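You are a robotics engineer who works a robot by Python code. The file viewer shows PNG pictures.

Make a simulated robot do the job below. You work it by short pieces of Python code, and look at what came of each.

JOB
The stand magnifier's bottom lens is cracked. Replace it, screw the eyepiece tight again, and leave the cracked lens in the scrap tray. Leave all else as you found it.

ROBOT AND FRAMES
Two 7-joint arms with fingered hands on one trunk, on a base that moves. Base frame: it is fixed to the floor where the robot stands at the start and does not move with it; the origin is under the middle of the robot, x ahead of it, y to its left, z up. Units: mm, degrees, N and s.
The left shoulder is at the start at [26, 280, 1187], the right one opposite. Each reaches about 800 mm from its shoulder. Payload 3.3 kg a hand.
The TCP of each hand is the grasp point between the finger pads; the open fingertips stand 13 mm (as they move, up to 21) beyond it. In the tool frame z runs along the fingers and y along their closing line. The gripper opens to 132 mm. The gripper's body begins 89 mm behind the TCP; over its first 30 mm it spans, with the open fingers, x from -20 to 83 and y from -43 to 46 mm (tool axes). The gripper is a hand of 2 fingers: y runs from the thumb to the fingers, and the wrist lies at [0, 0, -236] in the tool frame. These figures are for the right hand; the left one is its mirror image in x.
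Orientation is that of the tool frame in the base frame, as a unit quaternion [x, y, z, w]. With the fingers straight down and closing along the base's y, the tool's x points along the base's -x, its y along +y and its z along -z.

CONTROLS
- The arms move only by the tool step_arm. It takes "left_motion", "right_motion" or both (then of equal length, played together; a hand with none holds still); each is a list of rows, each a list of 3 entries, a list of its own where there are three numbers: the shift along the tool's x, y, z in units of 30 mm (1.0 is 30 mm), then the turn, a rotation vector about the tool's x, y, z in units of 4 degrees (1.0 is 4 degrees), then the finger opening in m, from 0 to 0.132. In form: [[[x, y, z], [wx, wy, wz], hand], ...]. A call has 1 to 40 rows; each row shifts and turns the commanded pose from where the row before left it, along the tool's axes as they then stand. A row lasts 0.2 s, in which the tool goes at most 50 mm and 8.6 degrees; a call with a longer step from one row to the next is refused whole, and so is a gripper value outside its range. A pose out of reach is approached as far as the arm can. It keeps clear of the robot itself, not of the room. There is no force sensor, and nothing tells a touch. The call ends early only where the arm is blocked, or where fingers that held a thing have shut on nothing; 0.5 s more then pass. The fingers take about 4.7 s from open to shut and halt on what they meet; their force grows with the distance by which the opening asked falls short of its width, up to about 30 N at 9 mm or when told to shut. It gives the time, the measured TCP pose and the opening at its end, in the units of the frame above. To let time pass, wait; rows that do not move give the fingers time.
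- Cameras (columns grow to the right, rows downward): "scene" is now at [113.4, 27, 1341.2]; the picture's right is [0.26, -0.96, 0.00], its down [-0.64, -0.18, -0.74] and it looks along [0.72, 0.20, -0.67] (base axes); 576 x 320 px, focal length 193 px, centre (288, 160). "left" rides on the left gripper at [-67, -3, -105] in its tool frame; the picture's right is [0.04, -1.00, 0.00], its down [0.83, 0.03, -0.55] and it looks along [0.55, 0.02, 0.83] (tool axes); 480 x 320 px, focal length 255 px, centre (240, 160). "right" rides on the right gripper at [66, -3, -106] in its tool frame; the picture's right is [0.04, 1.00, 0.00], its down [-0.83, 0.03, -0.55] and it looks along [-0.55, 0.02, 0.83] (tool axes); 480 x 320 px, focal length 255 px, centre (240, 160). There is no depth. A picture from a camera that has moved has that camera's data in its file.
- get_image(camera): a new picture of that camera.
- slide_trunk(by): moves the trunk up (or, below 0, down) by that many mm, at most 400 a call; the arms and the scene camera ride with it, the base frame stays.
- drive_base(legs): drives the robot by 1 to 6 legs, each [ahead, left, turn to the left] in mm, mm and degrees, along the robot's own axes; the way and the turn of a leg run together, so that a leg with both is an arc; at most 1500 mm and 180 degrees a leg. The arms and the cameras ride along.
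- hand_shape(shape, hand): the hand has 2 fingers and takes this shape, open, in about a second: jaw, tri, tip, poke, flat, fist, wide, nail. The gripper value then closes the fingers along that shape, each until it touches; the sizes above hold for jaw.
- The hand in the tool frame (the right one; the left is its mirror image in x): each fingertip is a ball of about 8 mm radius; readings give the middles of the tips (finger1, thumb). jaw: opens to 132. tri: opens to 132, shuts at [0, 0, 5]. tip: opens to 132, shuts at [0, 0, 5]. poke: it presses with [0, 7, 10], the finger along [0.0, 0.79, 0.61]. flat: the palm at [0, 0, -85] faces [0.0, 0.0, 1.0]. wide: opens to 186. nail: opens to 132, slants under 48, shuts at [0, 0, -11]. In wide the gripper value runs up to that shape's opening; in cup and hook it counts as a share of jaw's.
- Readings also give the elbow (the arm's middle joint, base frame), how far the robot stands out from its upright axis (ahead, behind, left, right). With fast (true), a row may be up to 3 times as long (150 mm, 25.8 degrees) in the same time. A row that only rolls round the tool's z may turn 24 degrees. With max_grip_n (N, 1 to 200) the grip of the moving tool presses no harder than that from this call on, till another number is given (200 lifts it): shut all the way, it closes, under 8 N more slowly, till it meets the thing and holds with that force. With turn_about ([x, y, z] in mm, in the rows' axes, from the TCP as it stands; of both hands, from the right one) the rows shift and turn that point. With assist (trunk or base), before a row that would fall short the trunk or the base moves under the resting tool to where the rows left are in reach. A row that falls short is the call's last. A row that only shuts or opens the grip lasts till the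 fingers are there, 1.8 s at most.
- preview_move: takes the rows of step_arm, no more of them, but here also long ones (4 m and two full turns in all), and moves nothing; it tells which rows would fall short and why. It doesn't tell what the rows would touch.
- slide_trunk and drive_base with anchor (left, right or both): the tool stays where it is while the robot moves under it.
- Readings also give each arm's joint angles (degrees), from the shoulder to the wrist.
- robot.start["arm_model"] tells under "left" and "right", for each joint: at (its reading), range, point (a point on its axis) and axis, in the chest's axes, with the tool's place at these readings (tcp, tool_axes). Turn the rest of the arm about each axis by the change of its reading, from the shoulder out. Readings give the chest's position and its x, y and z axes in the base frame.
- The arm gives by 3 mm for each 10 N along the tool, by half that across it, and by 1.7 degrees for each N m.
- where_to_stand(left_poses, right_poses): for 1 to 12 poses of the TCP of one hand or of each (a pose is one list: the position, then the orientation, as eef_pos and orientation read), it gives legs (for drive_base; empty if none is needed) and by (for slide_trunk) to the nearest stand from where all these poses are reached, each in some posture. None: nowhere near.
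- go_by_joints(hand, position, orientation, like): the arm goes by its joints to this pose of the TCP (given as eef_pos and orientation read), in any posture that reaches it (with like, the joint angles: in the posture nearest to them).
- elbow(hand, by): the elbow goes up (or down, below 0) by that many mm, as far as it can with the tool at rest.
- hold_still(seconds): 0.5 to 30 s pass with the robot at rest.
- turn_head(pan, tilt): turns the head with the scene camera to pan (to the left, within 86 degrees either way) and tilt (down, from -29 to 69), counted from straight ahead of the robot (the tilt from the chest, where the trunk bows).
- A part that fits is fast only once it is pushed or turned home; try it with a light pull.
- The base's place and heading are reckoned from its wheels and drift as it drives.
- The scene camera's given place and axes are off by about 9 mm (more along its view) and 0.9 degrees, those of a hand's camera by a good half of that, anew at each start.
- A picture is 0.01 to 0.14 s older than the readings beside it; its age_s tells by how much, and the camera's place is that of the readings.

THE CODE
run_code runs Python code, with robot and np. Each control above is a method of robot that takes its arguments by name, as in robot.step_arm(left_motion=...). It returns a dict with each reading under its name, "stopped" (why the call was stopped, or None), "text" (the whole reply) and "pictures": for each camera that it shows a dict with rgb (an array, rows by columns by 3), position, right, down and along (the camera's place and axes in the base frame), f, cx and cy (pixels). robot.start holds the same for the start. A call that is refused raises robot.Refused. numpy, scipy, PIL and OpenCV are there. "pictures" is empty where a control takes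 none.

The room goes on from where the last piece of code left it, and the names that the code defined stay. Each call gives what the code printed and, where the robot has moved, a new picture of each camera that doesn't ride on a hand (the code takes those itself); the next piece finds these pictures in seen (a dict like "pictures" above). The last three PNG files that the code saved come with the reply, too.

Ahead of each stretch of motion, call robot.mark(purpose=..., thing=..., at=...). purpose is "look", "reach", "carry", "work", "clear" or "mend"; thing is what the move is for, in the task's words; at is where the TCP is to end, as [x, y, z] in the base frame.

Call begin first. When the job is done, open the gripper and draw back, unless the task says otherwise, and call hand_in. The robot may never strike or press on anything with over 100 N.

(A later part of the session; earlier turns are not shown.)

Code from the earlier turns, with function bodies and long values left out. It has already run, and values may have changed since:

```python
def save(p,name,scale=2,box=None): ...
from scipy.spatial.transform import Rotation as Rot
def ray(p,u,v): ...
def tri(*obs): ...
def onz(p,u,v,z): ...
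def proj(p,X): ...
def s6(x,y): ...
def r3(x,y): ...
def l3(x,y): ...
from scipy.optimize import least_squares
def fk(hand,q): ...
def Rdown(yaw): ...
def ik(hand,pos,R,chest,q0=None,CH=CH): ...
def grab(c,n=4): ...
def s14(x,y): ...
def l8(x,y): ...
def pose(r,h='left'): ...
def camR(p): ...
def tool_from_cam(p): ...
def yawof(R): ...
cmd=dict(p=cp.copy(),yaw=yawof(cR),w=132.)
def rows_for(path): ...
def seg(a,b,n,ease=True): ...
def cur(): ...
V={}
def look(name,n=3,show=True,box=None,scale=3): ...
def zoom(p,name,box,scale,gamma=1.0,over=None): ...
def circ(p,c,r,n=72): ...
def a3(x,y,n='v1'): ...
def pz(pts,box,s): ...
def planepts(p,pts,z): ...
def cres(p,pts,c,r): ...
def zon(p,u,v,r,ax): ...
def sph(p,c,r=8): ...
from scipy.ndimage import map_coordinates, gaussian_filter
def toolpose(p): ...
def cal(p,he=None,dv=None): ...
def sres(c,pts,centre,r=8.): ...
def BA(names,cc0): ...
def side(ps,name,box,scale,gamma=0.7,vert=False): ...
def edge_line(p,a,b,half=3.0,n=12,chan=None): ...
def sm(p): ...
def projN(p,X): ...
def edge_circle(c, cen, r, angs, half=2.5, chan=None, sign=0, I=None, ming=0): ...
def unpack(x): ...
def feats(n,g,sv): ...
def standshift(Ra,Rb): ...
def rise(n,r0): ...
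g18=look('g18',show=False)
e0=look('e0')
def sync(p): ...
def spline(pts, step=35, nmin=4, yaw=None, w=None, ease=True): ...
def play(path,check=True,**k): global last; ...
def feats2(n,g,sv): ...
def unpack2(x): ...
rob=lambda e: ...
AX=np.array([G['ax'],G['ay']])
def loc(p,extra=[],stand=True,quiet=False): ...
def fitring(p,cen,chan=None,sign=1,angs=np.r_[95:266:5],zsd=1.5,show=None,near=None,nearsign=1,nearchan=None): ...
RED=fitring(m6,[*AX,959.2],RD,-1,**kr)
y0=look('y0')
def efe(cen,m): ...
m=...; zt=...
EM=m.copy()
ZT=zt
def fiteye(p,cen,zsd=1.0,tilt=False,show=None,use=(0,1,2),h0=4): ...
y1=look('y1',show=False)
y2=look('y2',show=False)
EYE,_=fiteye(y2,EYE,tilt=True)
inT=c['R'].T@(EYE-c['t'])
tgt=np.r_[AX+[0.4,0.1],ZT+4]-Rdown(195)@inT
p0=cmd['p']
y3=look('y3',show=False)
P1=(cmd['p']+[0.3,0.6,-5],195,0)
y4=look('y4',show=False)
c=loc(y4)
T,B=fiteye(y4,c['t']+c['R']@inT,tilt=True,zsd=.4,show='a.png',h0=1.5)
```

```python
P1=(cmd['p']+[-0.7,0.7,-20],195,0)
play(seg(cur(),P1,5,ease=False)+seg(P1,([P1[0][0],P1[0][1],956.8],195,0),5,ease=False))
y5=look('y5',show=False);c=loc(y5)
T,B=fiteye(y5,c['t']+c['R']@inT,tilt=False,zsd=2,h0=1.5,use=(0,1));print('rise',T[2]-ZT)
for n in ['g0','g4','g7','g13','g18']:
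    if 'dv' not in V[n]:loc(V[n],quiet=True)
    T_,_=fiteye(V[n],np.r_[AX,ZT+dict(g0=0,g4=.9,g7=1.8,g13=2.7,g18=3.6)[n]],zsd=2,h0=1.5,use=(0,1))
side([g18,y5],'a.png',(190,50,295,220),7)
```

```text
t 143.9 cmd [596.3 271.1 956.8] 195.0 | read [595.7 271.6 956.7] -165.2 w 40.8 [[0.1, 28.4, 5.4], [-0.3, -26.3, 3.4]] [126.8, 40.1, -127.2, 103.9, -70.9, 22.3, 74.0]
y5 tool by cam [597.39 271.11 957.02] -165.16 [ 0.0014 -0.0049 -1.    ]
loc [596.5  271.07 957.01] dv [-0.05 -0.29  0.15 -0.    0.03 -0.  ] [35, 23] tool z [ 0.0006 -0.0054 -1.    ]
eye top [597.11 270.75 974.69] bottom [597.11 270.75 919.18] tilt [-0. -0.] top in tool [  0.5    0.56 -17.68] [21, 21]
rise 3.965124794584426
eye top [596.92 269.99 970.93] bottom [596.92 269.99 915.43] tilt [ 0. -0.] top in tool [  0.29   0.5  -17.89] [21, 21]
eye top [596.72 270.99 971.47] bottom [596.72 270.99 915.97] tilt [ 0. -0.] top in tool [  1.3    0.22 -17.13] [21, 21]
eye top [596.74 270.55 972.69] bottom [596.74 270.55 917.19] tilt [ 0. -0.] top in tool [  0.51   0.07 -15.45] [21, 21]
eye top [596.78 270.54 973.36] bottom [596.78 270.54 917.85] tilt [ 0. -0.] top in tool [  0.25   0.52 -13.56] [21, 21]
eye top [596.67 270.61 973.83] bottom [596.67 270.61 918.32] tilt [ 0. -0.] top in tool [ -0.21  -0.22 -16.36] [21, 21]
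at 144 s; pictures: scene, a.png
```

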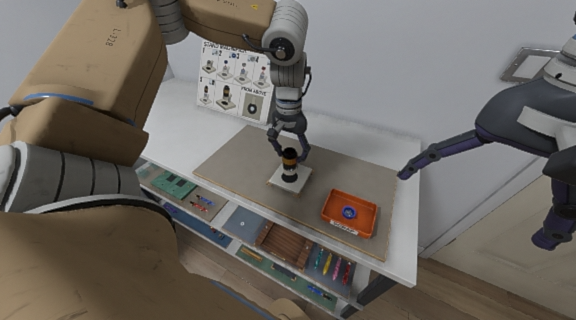

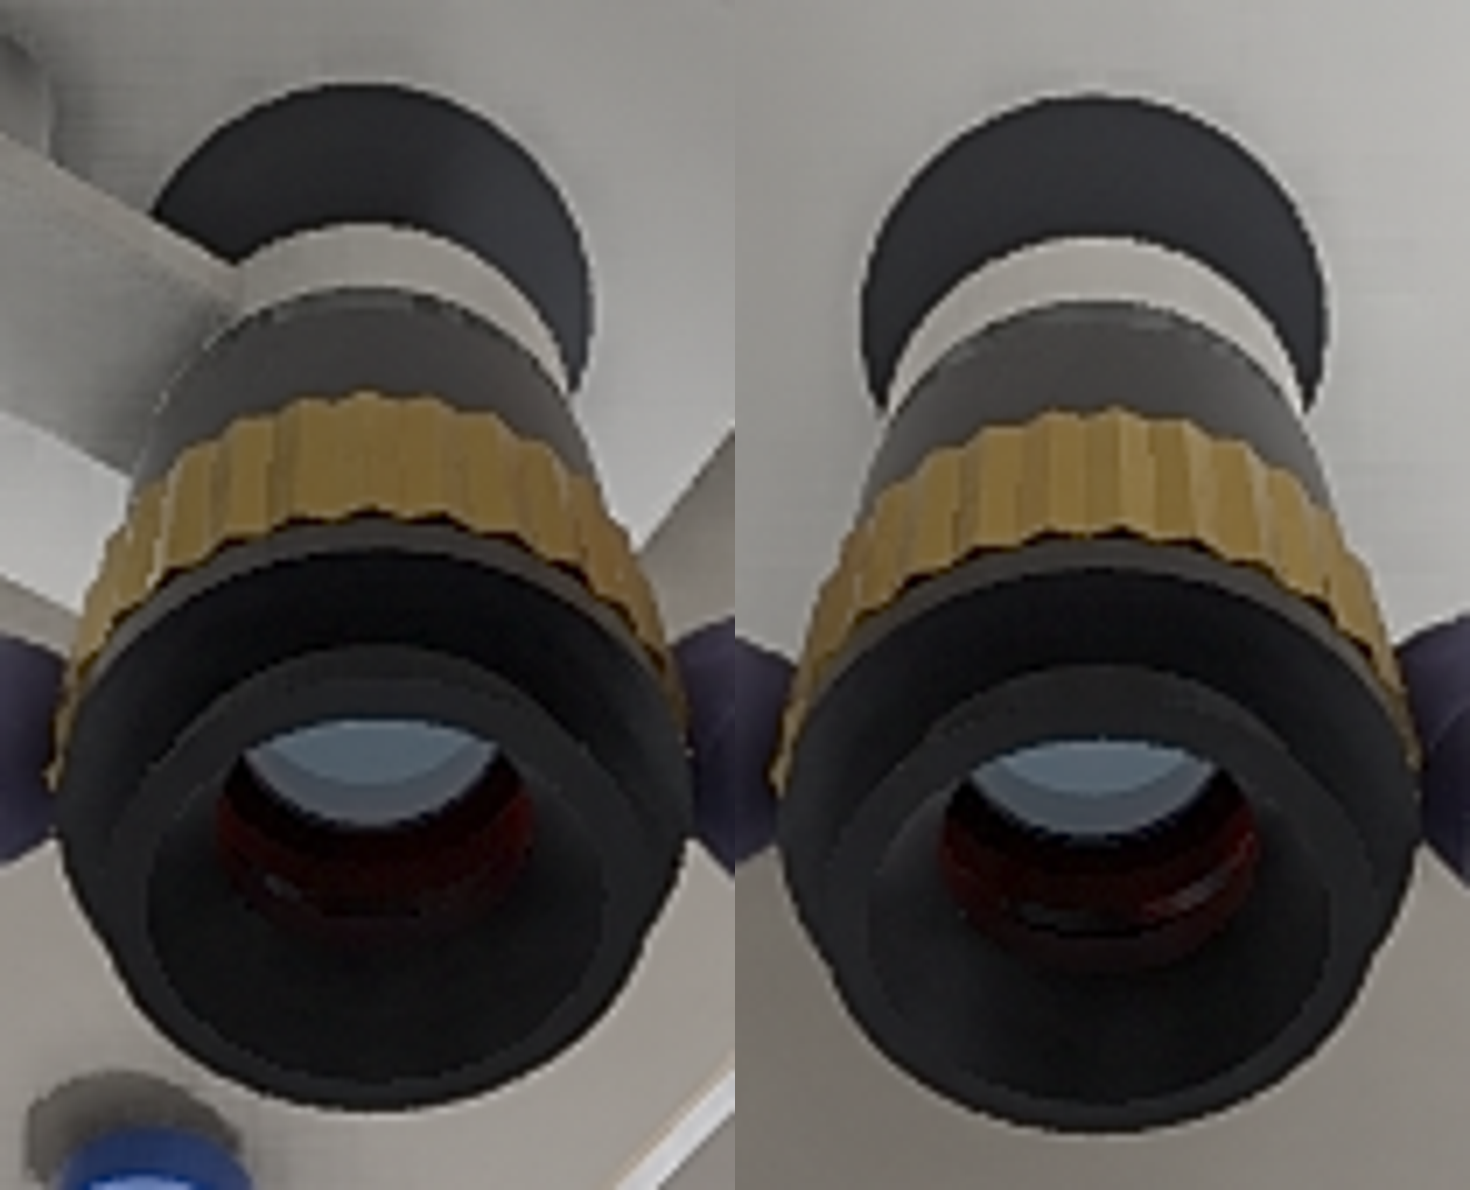

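```python
robot.mark(purpose='work',thing='eyepiece',at=[596.7,270.8,955.5])
P1=([596.6,270.8,954.8],171,0)
play(seg(cur(),P1,3,ease=False)+seg(P1,(P1[0],-43,0),15,ease=False))
turned=238
def eyecheck(n,guess):
    p=look(n,show=False);c=loc(p)
    T,B=fiteye(p,np.r_[AX,ZT+guess],zsd=2,h0=2,use=(0,1));print('rise',round(T[2]-ZT,2));return p,c
y6,c=eyecheck('y6',3.3)
side([g18,y6],'a.png',(190,50,295,220),7)
```

```text
t 147.9 cmd [596.6 270.8 954.8] -43.0 | read [596.7 268.2 956.3] -43.4 w 40.8 [[-0.3, 27.8, 4.1], [-0.3, -26.3, 3.4]] [128.7, 38.8, -131.0, 104.5, -67.3, 22.9, -163.0]
y6 tool by cam [597.39 270.93 955.99] -43.31 [ 0.0057 -0.0009 -1.    ]
loc [596.98 270.26 956.35] dv [-0.06  0.7   0.21  0.01 -0.    0.  ] [30, 19] tool z [ 0.0057 -0.0014 -1.    ]
eye top [596.76 270.26 974.41] bottom [596.76 270.26 918.91] tilt [ 0. -0.] top in tool [  0.07  -0.11 -18.06] [21, 21]
rise 3.69
at 148 s; pictures: scene, a.png
```

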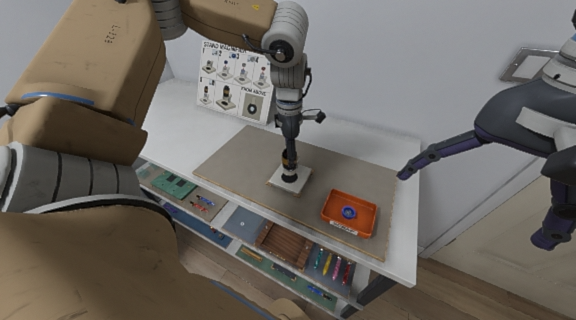

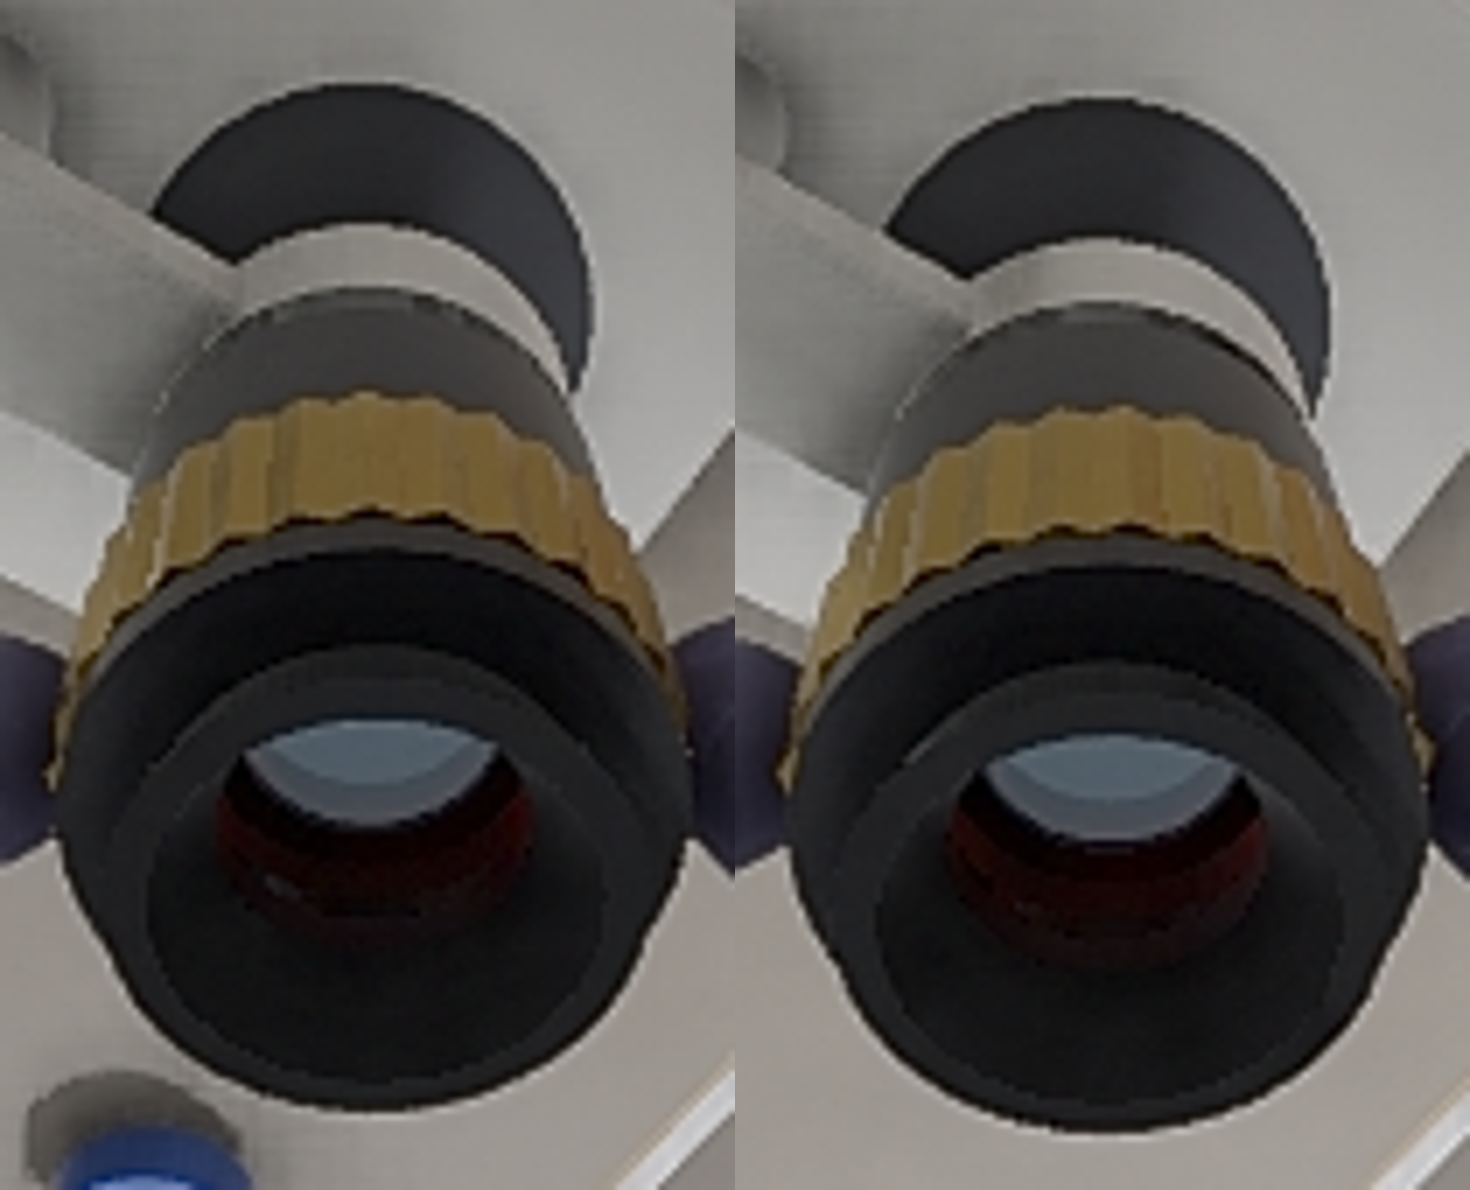

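```python
def regrip(n,guess,yaw=287):
    p0=cmd['p'].copy()
    play([(p0,cmd['yaw'],54)]+seg((p0,cmd['yaw'],54),(p0,yaw,54),int(np.ceil(abs(yaw-cmd['yaw'])/18.5)))+[(p0,yaw,0)])
    p,c=eyecheck(n,guess);sync(p);return p
def stroke(to,press=1.6,rate=16):
    p0=cmd['p'].copy();q=np.r_[p0[:2]+0.5*(AX-p0[:2]),p0[2]-press];P1=(q,cmd['yaw']-16,0)
    play(seg(cur(),P1,2,ease=False)+seg(P1,(q,to,0),int(np.ceil((P1[1]-to)/rate)),ease=False))
robot.mark(purpose='work',thing='eyepiece',at=[597,270.5,954.5])
y7=regrip('y7',3.4)
stroke(-43);turned+=330
y8,c=eyecheck('y8',2.5)
side([y7,y8],'a.png',(190,50,295,220),7)
```

```text
t 154.1 cmd [596.6 270.8 954.8] 287 | read [594.6 270.8 954.2] -73.1 w 39.8 [[-0.2, 29.2, 4.9], [-0.3, -26.5, 3.4]] [122.2, 41.5, -120.3, 103.0, -76.2, 19.7, 165.0]
y7 tool by cam [595.54 270.77 954.81] -73.06 [-0.0013  0.0029 -1.    ]
loc [595.34 270.79 954.55] dv [ 0.27  0.    0.04 -0.01  0.    0.  ] [35, 23] tool z [-0.0007  0.0013 -1.    ]
eye top [596.69 270.4  974.58] bottom [596.69 270.4  919.08] tilt [ 0. -0.] top in tool [ -0.73   1.17 -20.03] [21, 21]
rise 3.86
sync by [-1.3 -0.  -0.3]
t 158.9 cmd [596.2 270.6 952.9] -43.0 | read [595.7 270.  951.9] -43.3 w 39.7 [[0.0, 28.0, 5.6], [0.7, -26.7, 3.8]] [127.6, 38.5, -130.3, 103.6, -68.1, 23.0, -163.5]
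y8 tool by cam [596.25 270.02 952.19] -43.26 [-0.0028  0.0013 -1.    ]
loc [595.86 270.68 952.37] dv [-0.12  0.67  0.32  0.   -0.01  0.  ] [30, 19] tool z [-0.0048 -0.0001 -1.    ]
eye top [596.7  270.6  972.73] bottom [596.7  270.6  917.23] tilt [-0. -0.] top in tool [ -0.6    0.45 -20.36] [21, 21]
rise 2.01
at 159 s; pictures: scene, a.png
```

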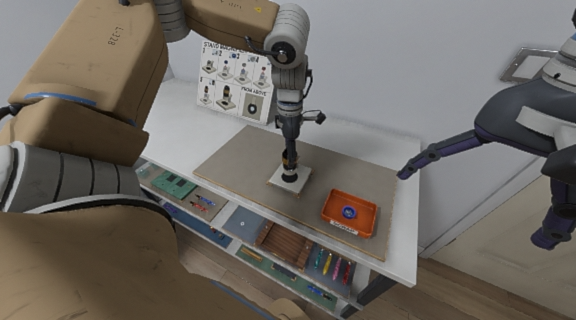

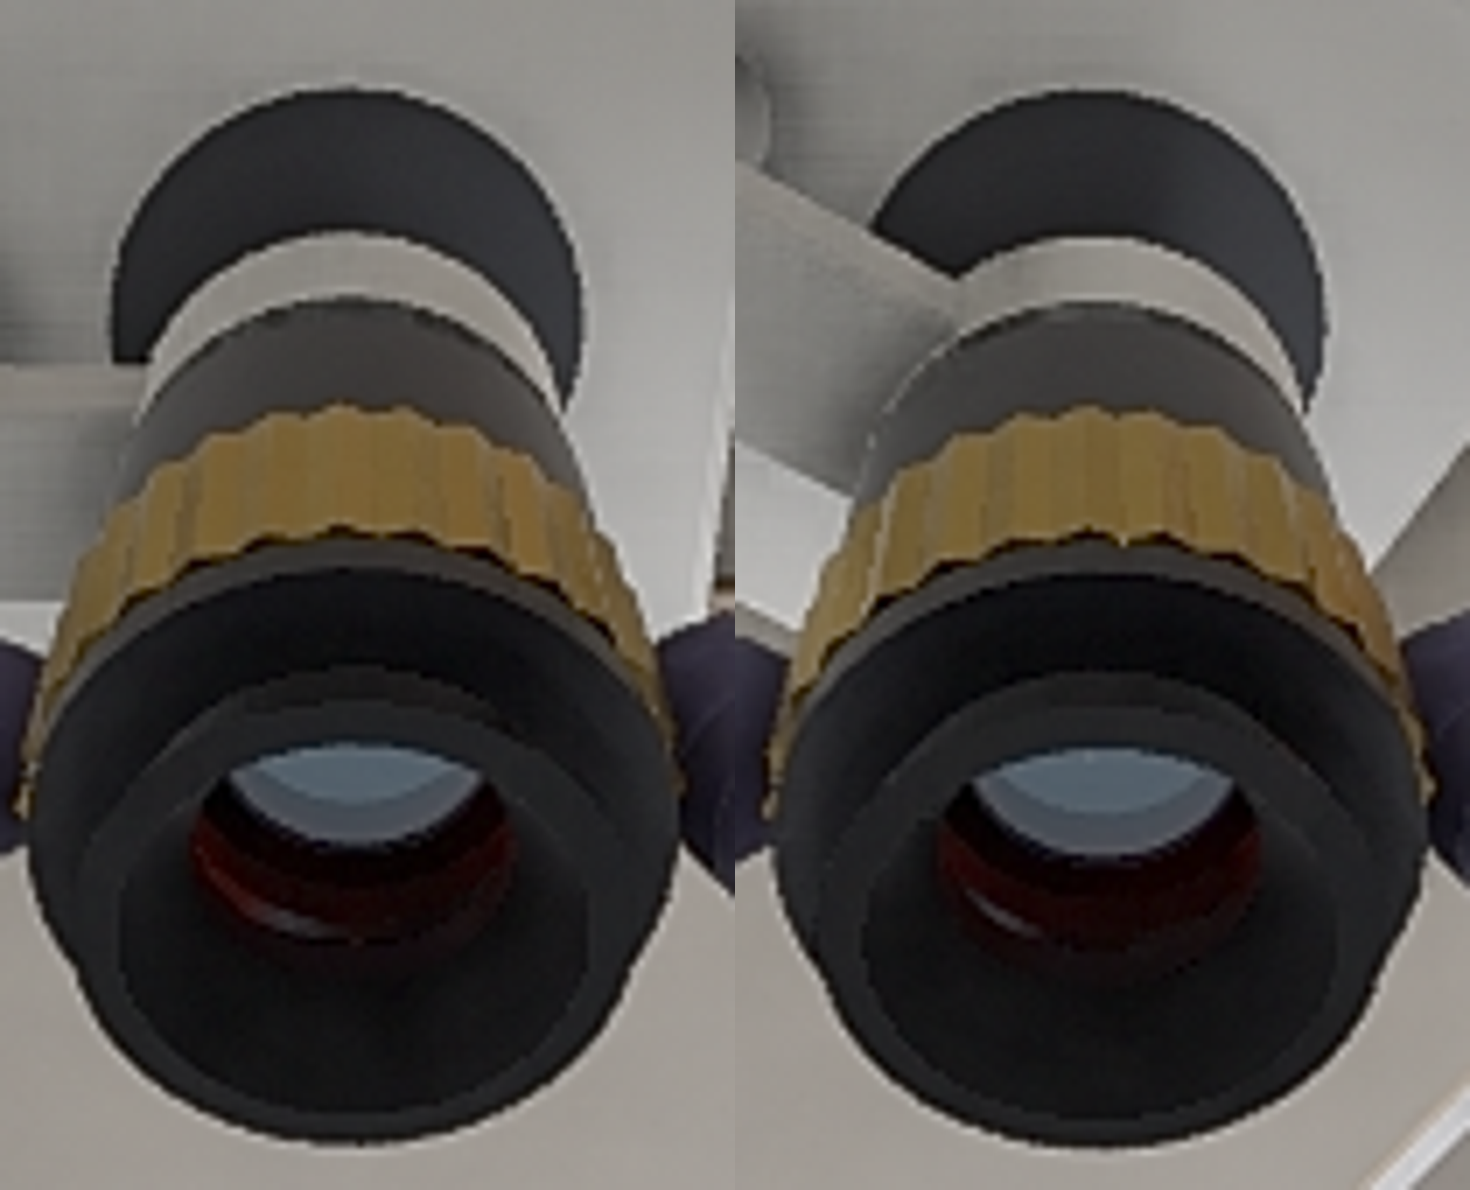

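```python
robot.mark(purpose='work',thing='eyepiece',at=[597,270.5,952])
y9=regrip('y9',2.4)
stroke(-43,press=0.7);turned+=330
y10,c=eyecheck('y10',1.6)
side([y9,y10],'a.png',(190,50,295,220),7)
```

```text
t 164.9 cmd [596.2 270.6 952.9] 287 | read [594.3 271.1 951.1] -73.2 w 41.2 [[0.0, 28.0, 5.6], [0.3, -27.4, 4.0]] [121.2, 41.8, -119.4, 102.7, -76.7, 18.9, 164.5]
y9 tool by cam [597.   272.16 951.78] -73.07 [ 0.0021  0.0018 -1.    ]
loc [596.53 272.1  951.56] dv [ 0.88  0.47  0.12  0.01 -0.02  0.  ] [35, 23] tool z [ 0.002   0.0019 -1.    ]
eye top [596.7  270.47 973.3 ] bottom [596.7  270.47 917.8 ] tilt [ 0. -0.] top in tool [ -1.58  -0.26 -21.75] [21, 21]
rise 2.58
sync by [ 0.4  1.5 -1.4]
t 169.7 cmd [596.8 271.3 950.9] -43.0 | read [596.6 271.1 951.2] -43.2 w 41.2 [[-0.1, 27.3, 5.9], [0.3, -27.4, 4.0]] [128.9, 37.4, -133.0, 104.3, -65.6, 23.3, -162.3]
y10 tool by cam [595.16 271.83 950.31] -43.24 [-0.0044  0.0063 -1.    ]
loc [596.04 271.5  950.73] dv [ 0.16  0.03 -0.03  0.01 -0.01  0.  ] [31, 19] tool z [-0.0036  0.005  -1.    ]
eye top [596.83 270.48 972.29] bottom [596.83 270.48 916.79] tilt [ 0. -0.] top in tool [ -1.15  -0.18 -21.57] [21, 21]
rise 1.57
at 170 s; pictures: scene, a.png
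```

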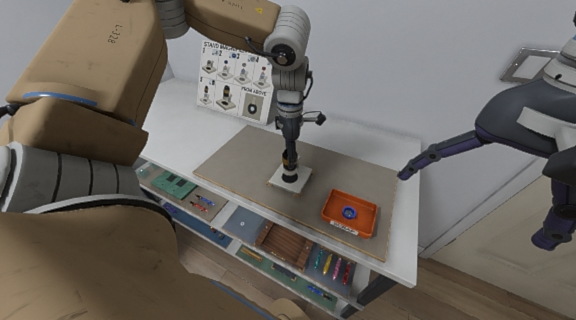

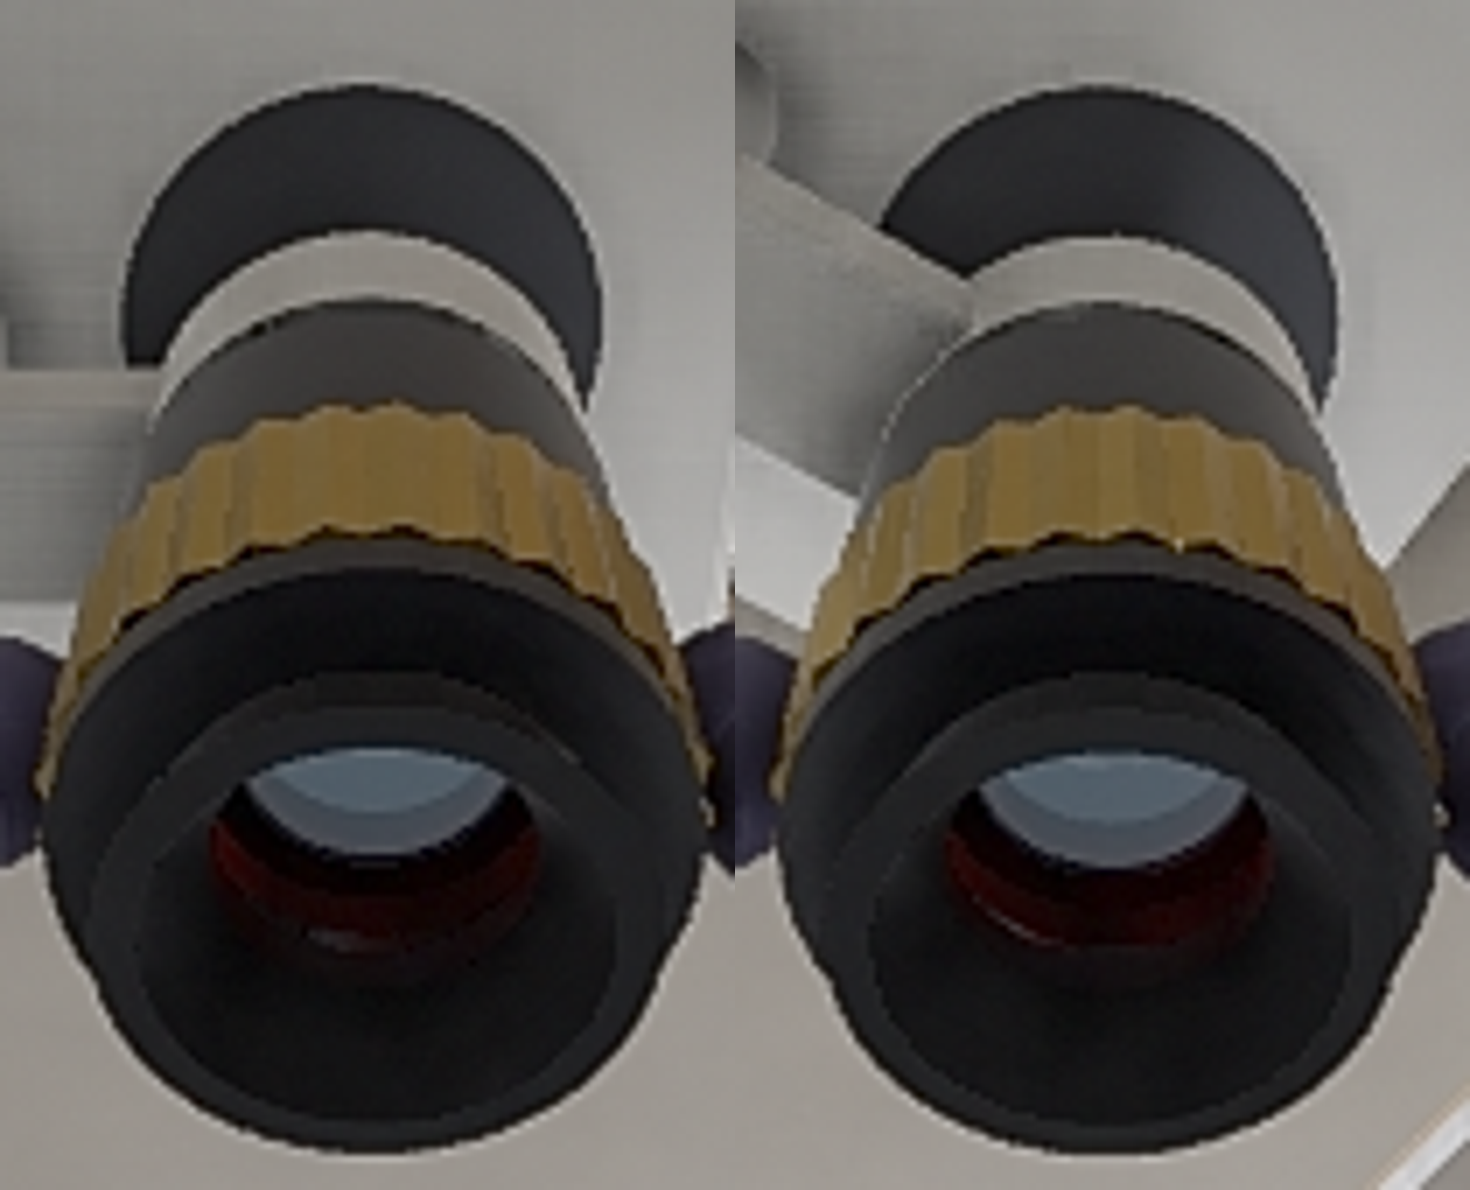

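```python
robot.mark(purpose='work',thing='eyepiece',at=[597,270.5,950.5])
y11=regrip('y11',1.6)
stroke(-43,press=0.5);turned+=330
y12,c=eyecheck('y12',0.7)
side([y11,y12],'a.png',(190,50,295,220),7)
```

```text
t 175.7 cmd [596.8 271.3 950.9] 287 | read [596.  269.9 951.8] -73.3 w 40.1 [[-0.6, 28.0, 5.4], [-0.1, -27.4, 4.1]] [121.7, 41.1, -120.4, 102.8, -75.8, 19.4, 165.1]
y11 tool by cam [595.72 269.69 950.97] -73.11 [-0.0001  0.001  -1.    ]
loc [596.57 269.6  951.27] dv [ 0.71 -0.2  -0.12  0.   -0.01 -0.  ] [35, 23] tool z [ 0.0007  0.0013 -1.    ]
eye top [596.7  270.68 972.54] bottom [596.7  270.68 917.04] tilt [ 0. -0.] top in tool [  1.02   0.45 -21.27] [21, 21]
rise 1.82
sync by [-0.2 -1.7  0.4]
t 180.6 cmd [596.8 270.  950.8] -43.0 | read [596.6 268.5 949. ] -43.7 w 39.7 [[-0.6, 28.0, 5.4], [-0.1, -27.4, 4.1]] [127.9, 38.1, -131.3, 104.2, -66.9, 22.9, -163.0]
y12 tool by cam [596.52 269.24 951.02] -43.61 [-0.0039 -0.0013 -1.    ]
loc [596.89 269.75 950.2 ] dv [ 0.33  0.89  0.19  0.02 -0.02 -0.  ] [31, 19] tool z [-0.0037 -0.0005 -1.    ]
eye top [596.63 270.55 971.24] bottom [596.63 270.55 915.73] tilt [ 0. -0.] top in tool [  0.79   0.33 -21.03] [21, 21]
rise 0.52
at 181 s; pictures: scene, a.png
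```

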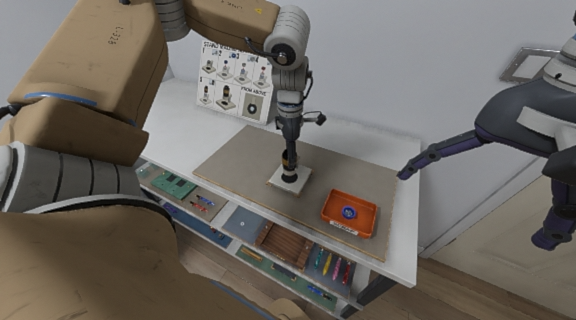

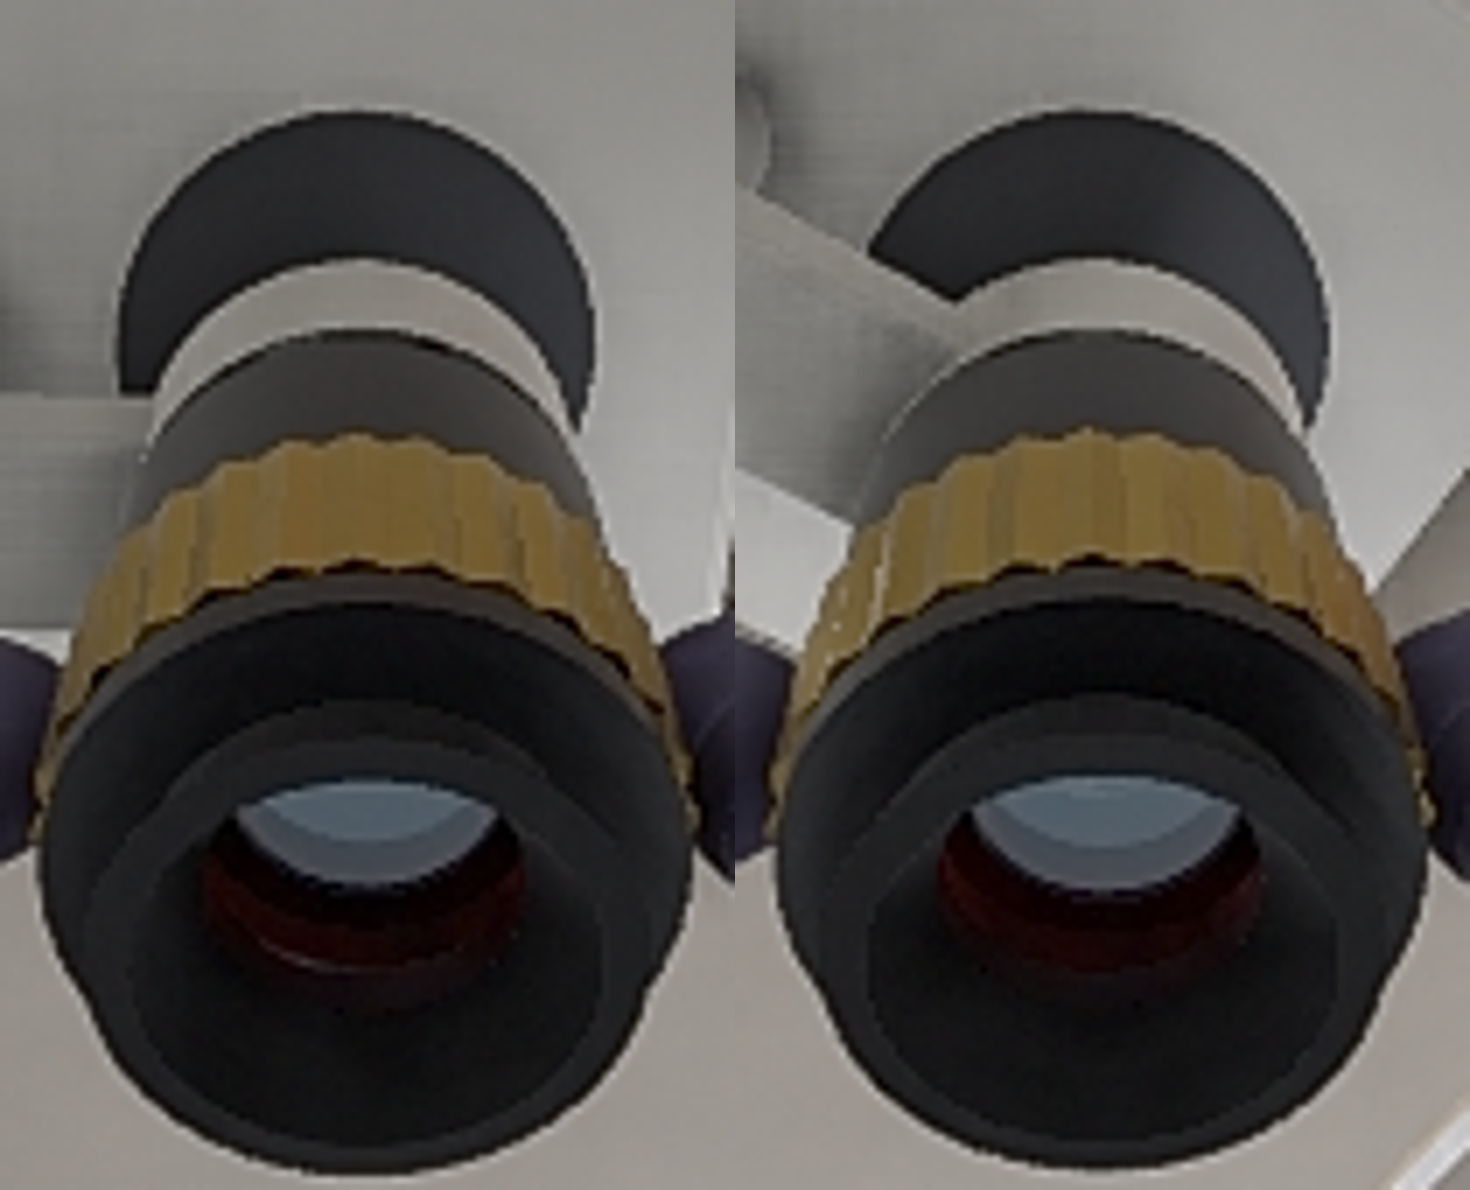

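```python
def knurl(n,N=None,top=None):
    p=V[n];c=cal(p);I=np.asarray(p['rgb'],float);Y=gaussian_filter(I[...,0]-I[...,2],.4)
    import io,contextlib
    with contextlib.redirect_stdout(io.StringIO()):
        T,_=fiteye(p,np.r_[AX,ZT+(top or .5)],zsd=2,h0=2,use=(0,1))
    a0=np.arctan2(-c['R'][1,0],-c['R'][0,0]);an=np.radians(np.arange(-55,55.1,.5))
    zs=np.arange(-40,-28,.25);prof=np.zeros(len(an))
    for dz in zs:
        q=projN(c,T+np.c_[22*np.cos(a0+an),22*np.sin(a0+an),np.full(len(an),dz)])
        prof+=np.clip(map_coordinates(Y,[q[:,1]-.5,q[:,0]-.5],order=3)/30,0,1)
    prof-=np.polyval(np.polyfit(an,prof,4),an);w=np.hanning(len(an))
    if N is None:return {k:round(abs((prof*w*np.exp(-1j*k*an)).sum())) for k in range(20,28)}
    z=(prof*w*np.exp(1j*N*an)).sum();return round(np.degrees(np.angle(z))/N,2),round(abs(z))
print(knurl('y12'),knurl('g0',top=.01))
for n,t in [('g0',.01),('g1',.3),('g2',.9),('y7',3.4),('y8',2.4),('y9',2.4),('y10',1.5),('y11',1.5),('y12',.5)]:print(n,knurl(n,24,t))
def lag(p): return round(((yawof(toolpose(p)[1])-p['cmd'][1])+180)%360-180,2)
robot.mark(purpose='work',thing='eyepiece',at=[597,270.5,950])
y13=regrip('y13',.5)
stroke(122,press=0.3,rate=14);turned+=165
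y14,c=eyecheck('y14',0.1)
for n in['y13','y14']:print(n,knurl(n,24),lag(V[n]))
side([y13,y14],'a.png',(190,50,295,220),7)
```

```text
{20: 6, 21: 7, 22: 7, 23: 7, 24: 26, 25: 57, 26: 91, 27: 119} {20: 12, 21: 13, 22: 10, 23: 10, 24: 32, 25: 65, 26: 99, 27: 126}
g0 (np.float64(0.7), 32)
g1 (np.float64(2.06), 20)
g2 (np.float64(-1.26), 22)
y7 (np.float64(-0.07), 38)
y8 (np.float64(-0.9), 34)
y9 (np.float64(6.67), 28)
y10 (np.float64(6.81), 32)
y11 (np.float64(-1.01), 32)
y12 (np.float64(0.25), 26)
t 186.7 cmd [596.8 270.  950.8] 287 | read [595.5 270.2 950. ] -73.3 w 40.2 [[-0.6, 28.0, 5.4], [-0.1, -27.4, 4.1]] [121.3, 41.4, -119.8, 102.8, -76.2, 19.0, 164.9]
y13 tool by cam [596.9  269.22 950.62] -73.24 [ 0.0002  0.0019 -1.    ]
loc [596.97 270.38 950.31] dv [ 0.77  0.67 -0.    0.03 -0.02 -0.  ] [35, 23] tool z [-0.0002  0.0007 -1.    ]
eye top [596.8  270.48 971.56] bottom [596.8  270.48 916.06] tilt [ 0. -0.] top in tool [  0.17  -0.13 -21.25] [21, 21]
rise 0.84
sync by [ 0.2  0.3 -0.5]
t 189.8 cmd [597.  270.4 950. ] 122.0 | read [595.9 269.8 948.8] 121.5 w 39.9 [[-0.6, 28.0, 5.4], [-0.1, -27.4, 4.1]] [127.6, 38.5, -130.6, 104.2, -67.7, 22.4, 2.0]
y14 tool by cam [596.79 269.05 949.16] 121.81 [-0.0027  0.0026 -1.    ]
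loc [597.2  270.25 949.22] dv [ 0.85  0.83  0.24  0.07 -0.03 -0.  ] [35, 23] tool z [-0.0017  0.003  -1.    ]
eye top [597.44 270.13 970.13] bottom [597.44 270.13 914.63] tilt [0. 0.] top in tool [  0.16  -0.14 -20.92] [21, 21]
rise -0.59
y13 (np.float64(6.24), 18) -0.29
y14 (np.float64(6.84), 38) -0.35
at 190 s; pictures: scene, a.png
```

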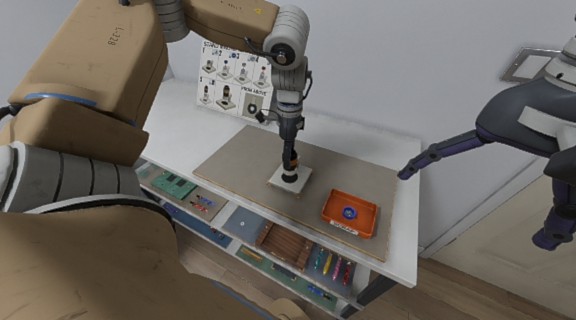

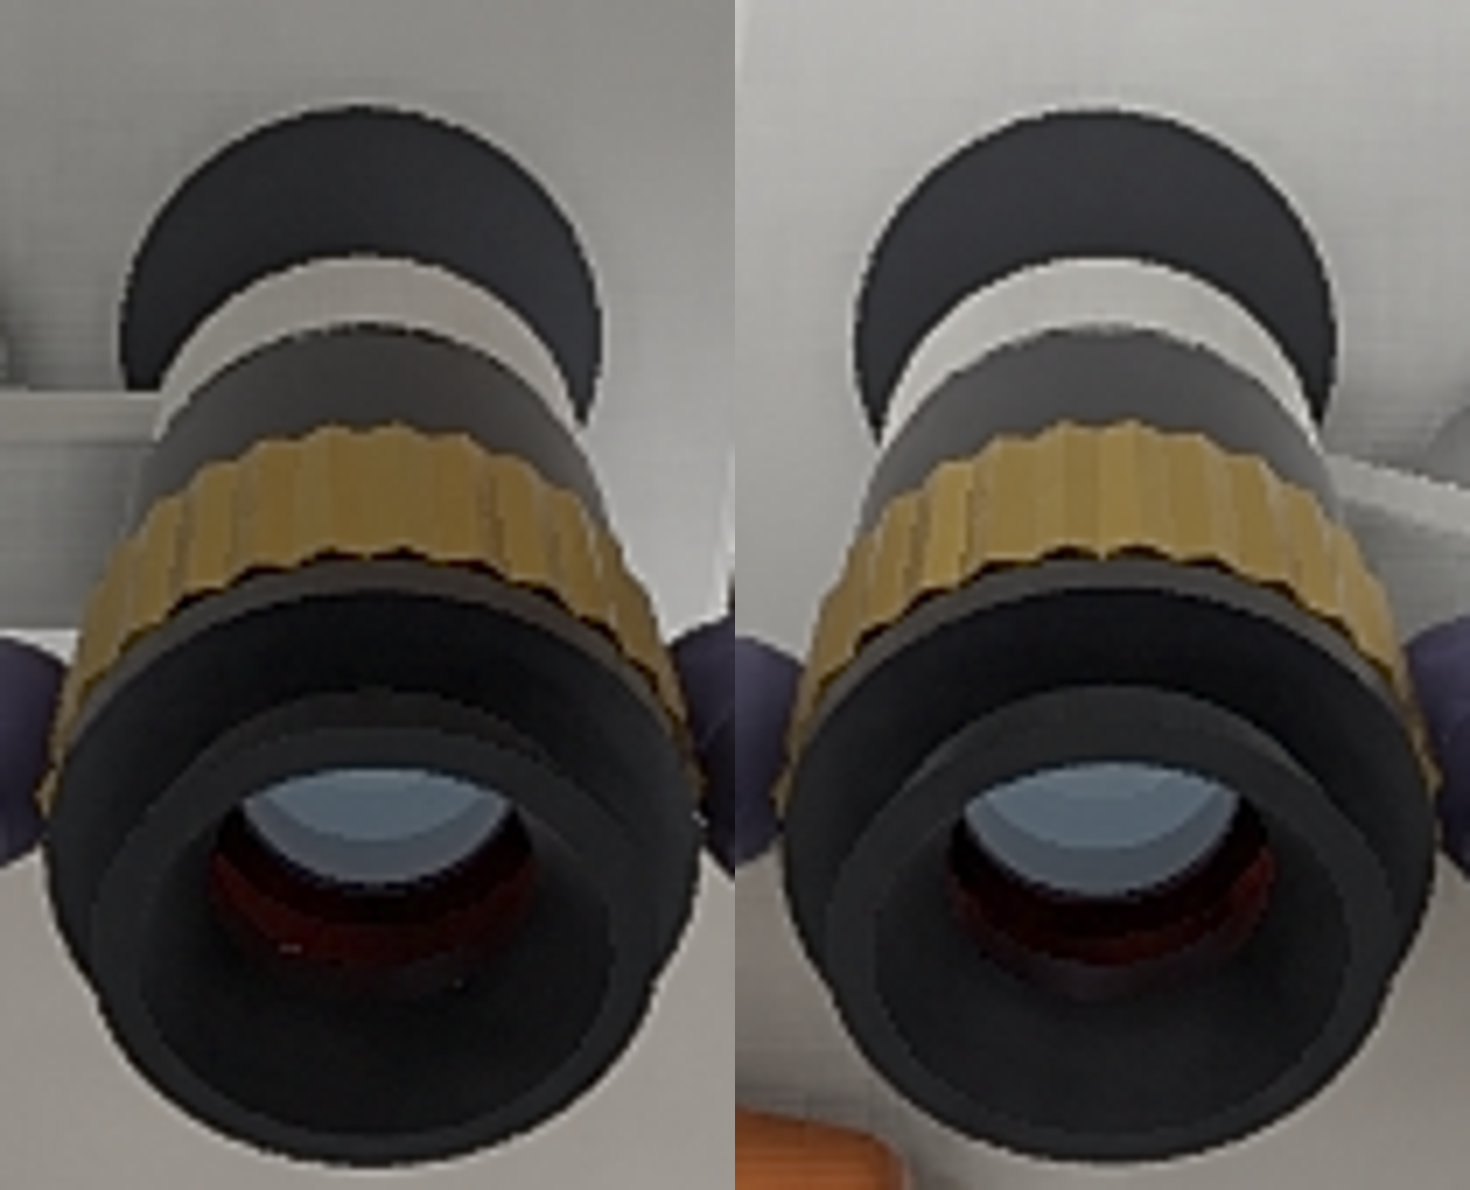

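```python
ph0=knurl('y14',28)[0];print(ph0,knurl('y13',28))
for i in range(5):
    play(seg(cur(),(cmd['p'],cmd['yaw']-19,0),3,ease=False));turned+=19
    n='z%d'%i;p=look(n,show=False);loc(p,quiet=True)
    ph=knurl(n,28,.05)[0];slip=(ph-ph0+6.43)%12.86-6.43
    print(turned,'slip',round(slip,2),'lag',lag(p))
    if abs(slip)>1.5 or lag(p)>0.4:break
side([y14,p],'a.png',(130,0,330,230),4)
```

```text
5.91 (np.float64(5.86), 138)
t 190.9 cmd [597.  270.4 950. ] 103.0 | read [596.4 269.8 948.8] 102.6 w 40.0 [[-0.6, 28.0, 5.4], [-0.1, -27.4, 4.1]] [126.4, 39.3, -128.9, 103.6, -68.8, 22.0, -17.9]
z0 tool by cam [598.41 269.91 949.6 ] 102.65 [-0.0028 -0.008  -1.    ]
1412 slip 0.05 lag -0.38
t 192.2 cmd [597.  270.4 950. ] 84.0 | read [597.8 269.9 950.4] 84.0 w 40.0 [[-0.6, 28.0, 5.4], [-0.1, -27.4, 4.1]] [127.1, 38.7, -130.2, 103.9, -67.8, 22.3, -36.0]
z1 tool by cam [597.77 269.89 950.57] 84.0 [-0.004  -0.0034 -1.    ]
1431 slip 2.04 lag 0.0
at 192 s; pictures: scene, a.png
```

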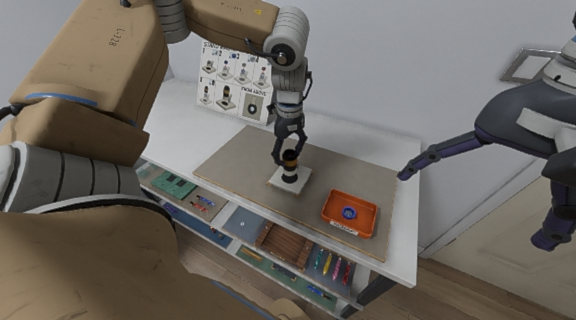

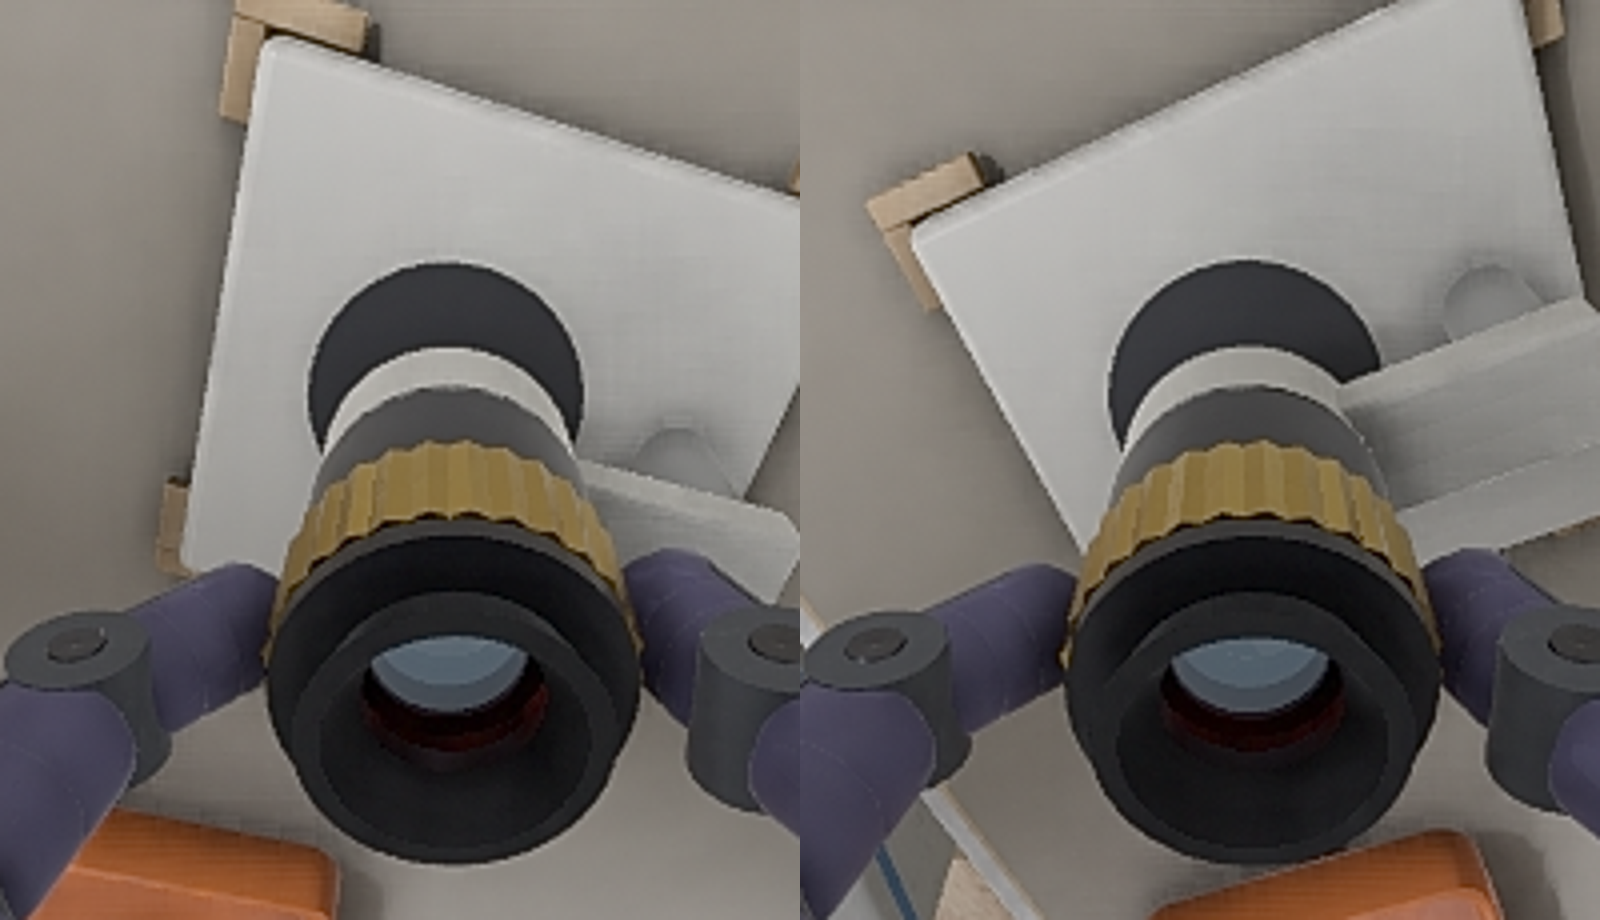

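```python
prev=ph
for i in range(2,5):
    play(seg(cur(),(cmd['p'],cmd['yaw']-9,0),2,ease=False));turned+=9
    n='z%d'%i;p=look(n,show=False);loc(p,quiet=True)
    ph=knurl(n,28,.05)[0];slip=(ph-prev+1.5)%12.86-1.5;prev=ph
    print(turned,'slip in this step',round(slip,2),'lag',lag(p))
    if slip>6.5 or lag(p)>1.5:break
side([V['z1'],p],'a.png',(130,0,330,230),4)
```

```text
t 193.1 cmd [597.  270.4 950. ] 75.0 | read [598.  269.7 950.4] 75.0 w 40.0 [[-0.6, 28.0, 5.4], [-0.1, -27.4, 4.1]] [126.1, 39.1, -128.4, 103.5, -69.4, 21.9, -45.4]
z2 tool by cam [596.73 270.1  948.84] 75.16 [-0.0059 -0.0004 -1.    ]
1440 slip in this step -0.1 lag 0.1
t 193.9 cmd [597.  270.4 950. ] 66.0 | read [598.6 272.7 949.1] 66.7 w 40.0 [[-0.6, 28.0, 5.4], [-0.1, -27.4, 4.1]] [126.6, 38.9, -129.1, 103.5, -69.0, 22.1, -53.7]
z3 tool by cam [598.52 271.23 950.64] 66.78 [-0.0063 -0.0009 -1.    ]
1449 slip in this step 6.85 lag 0.76
at 194 s; pictures: scene, a.png
```

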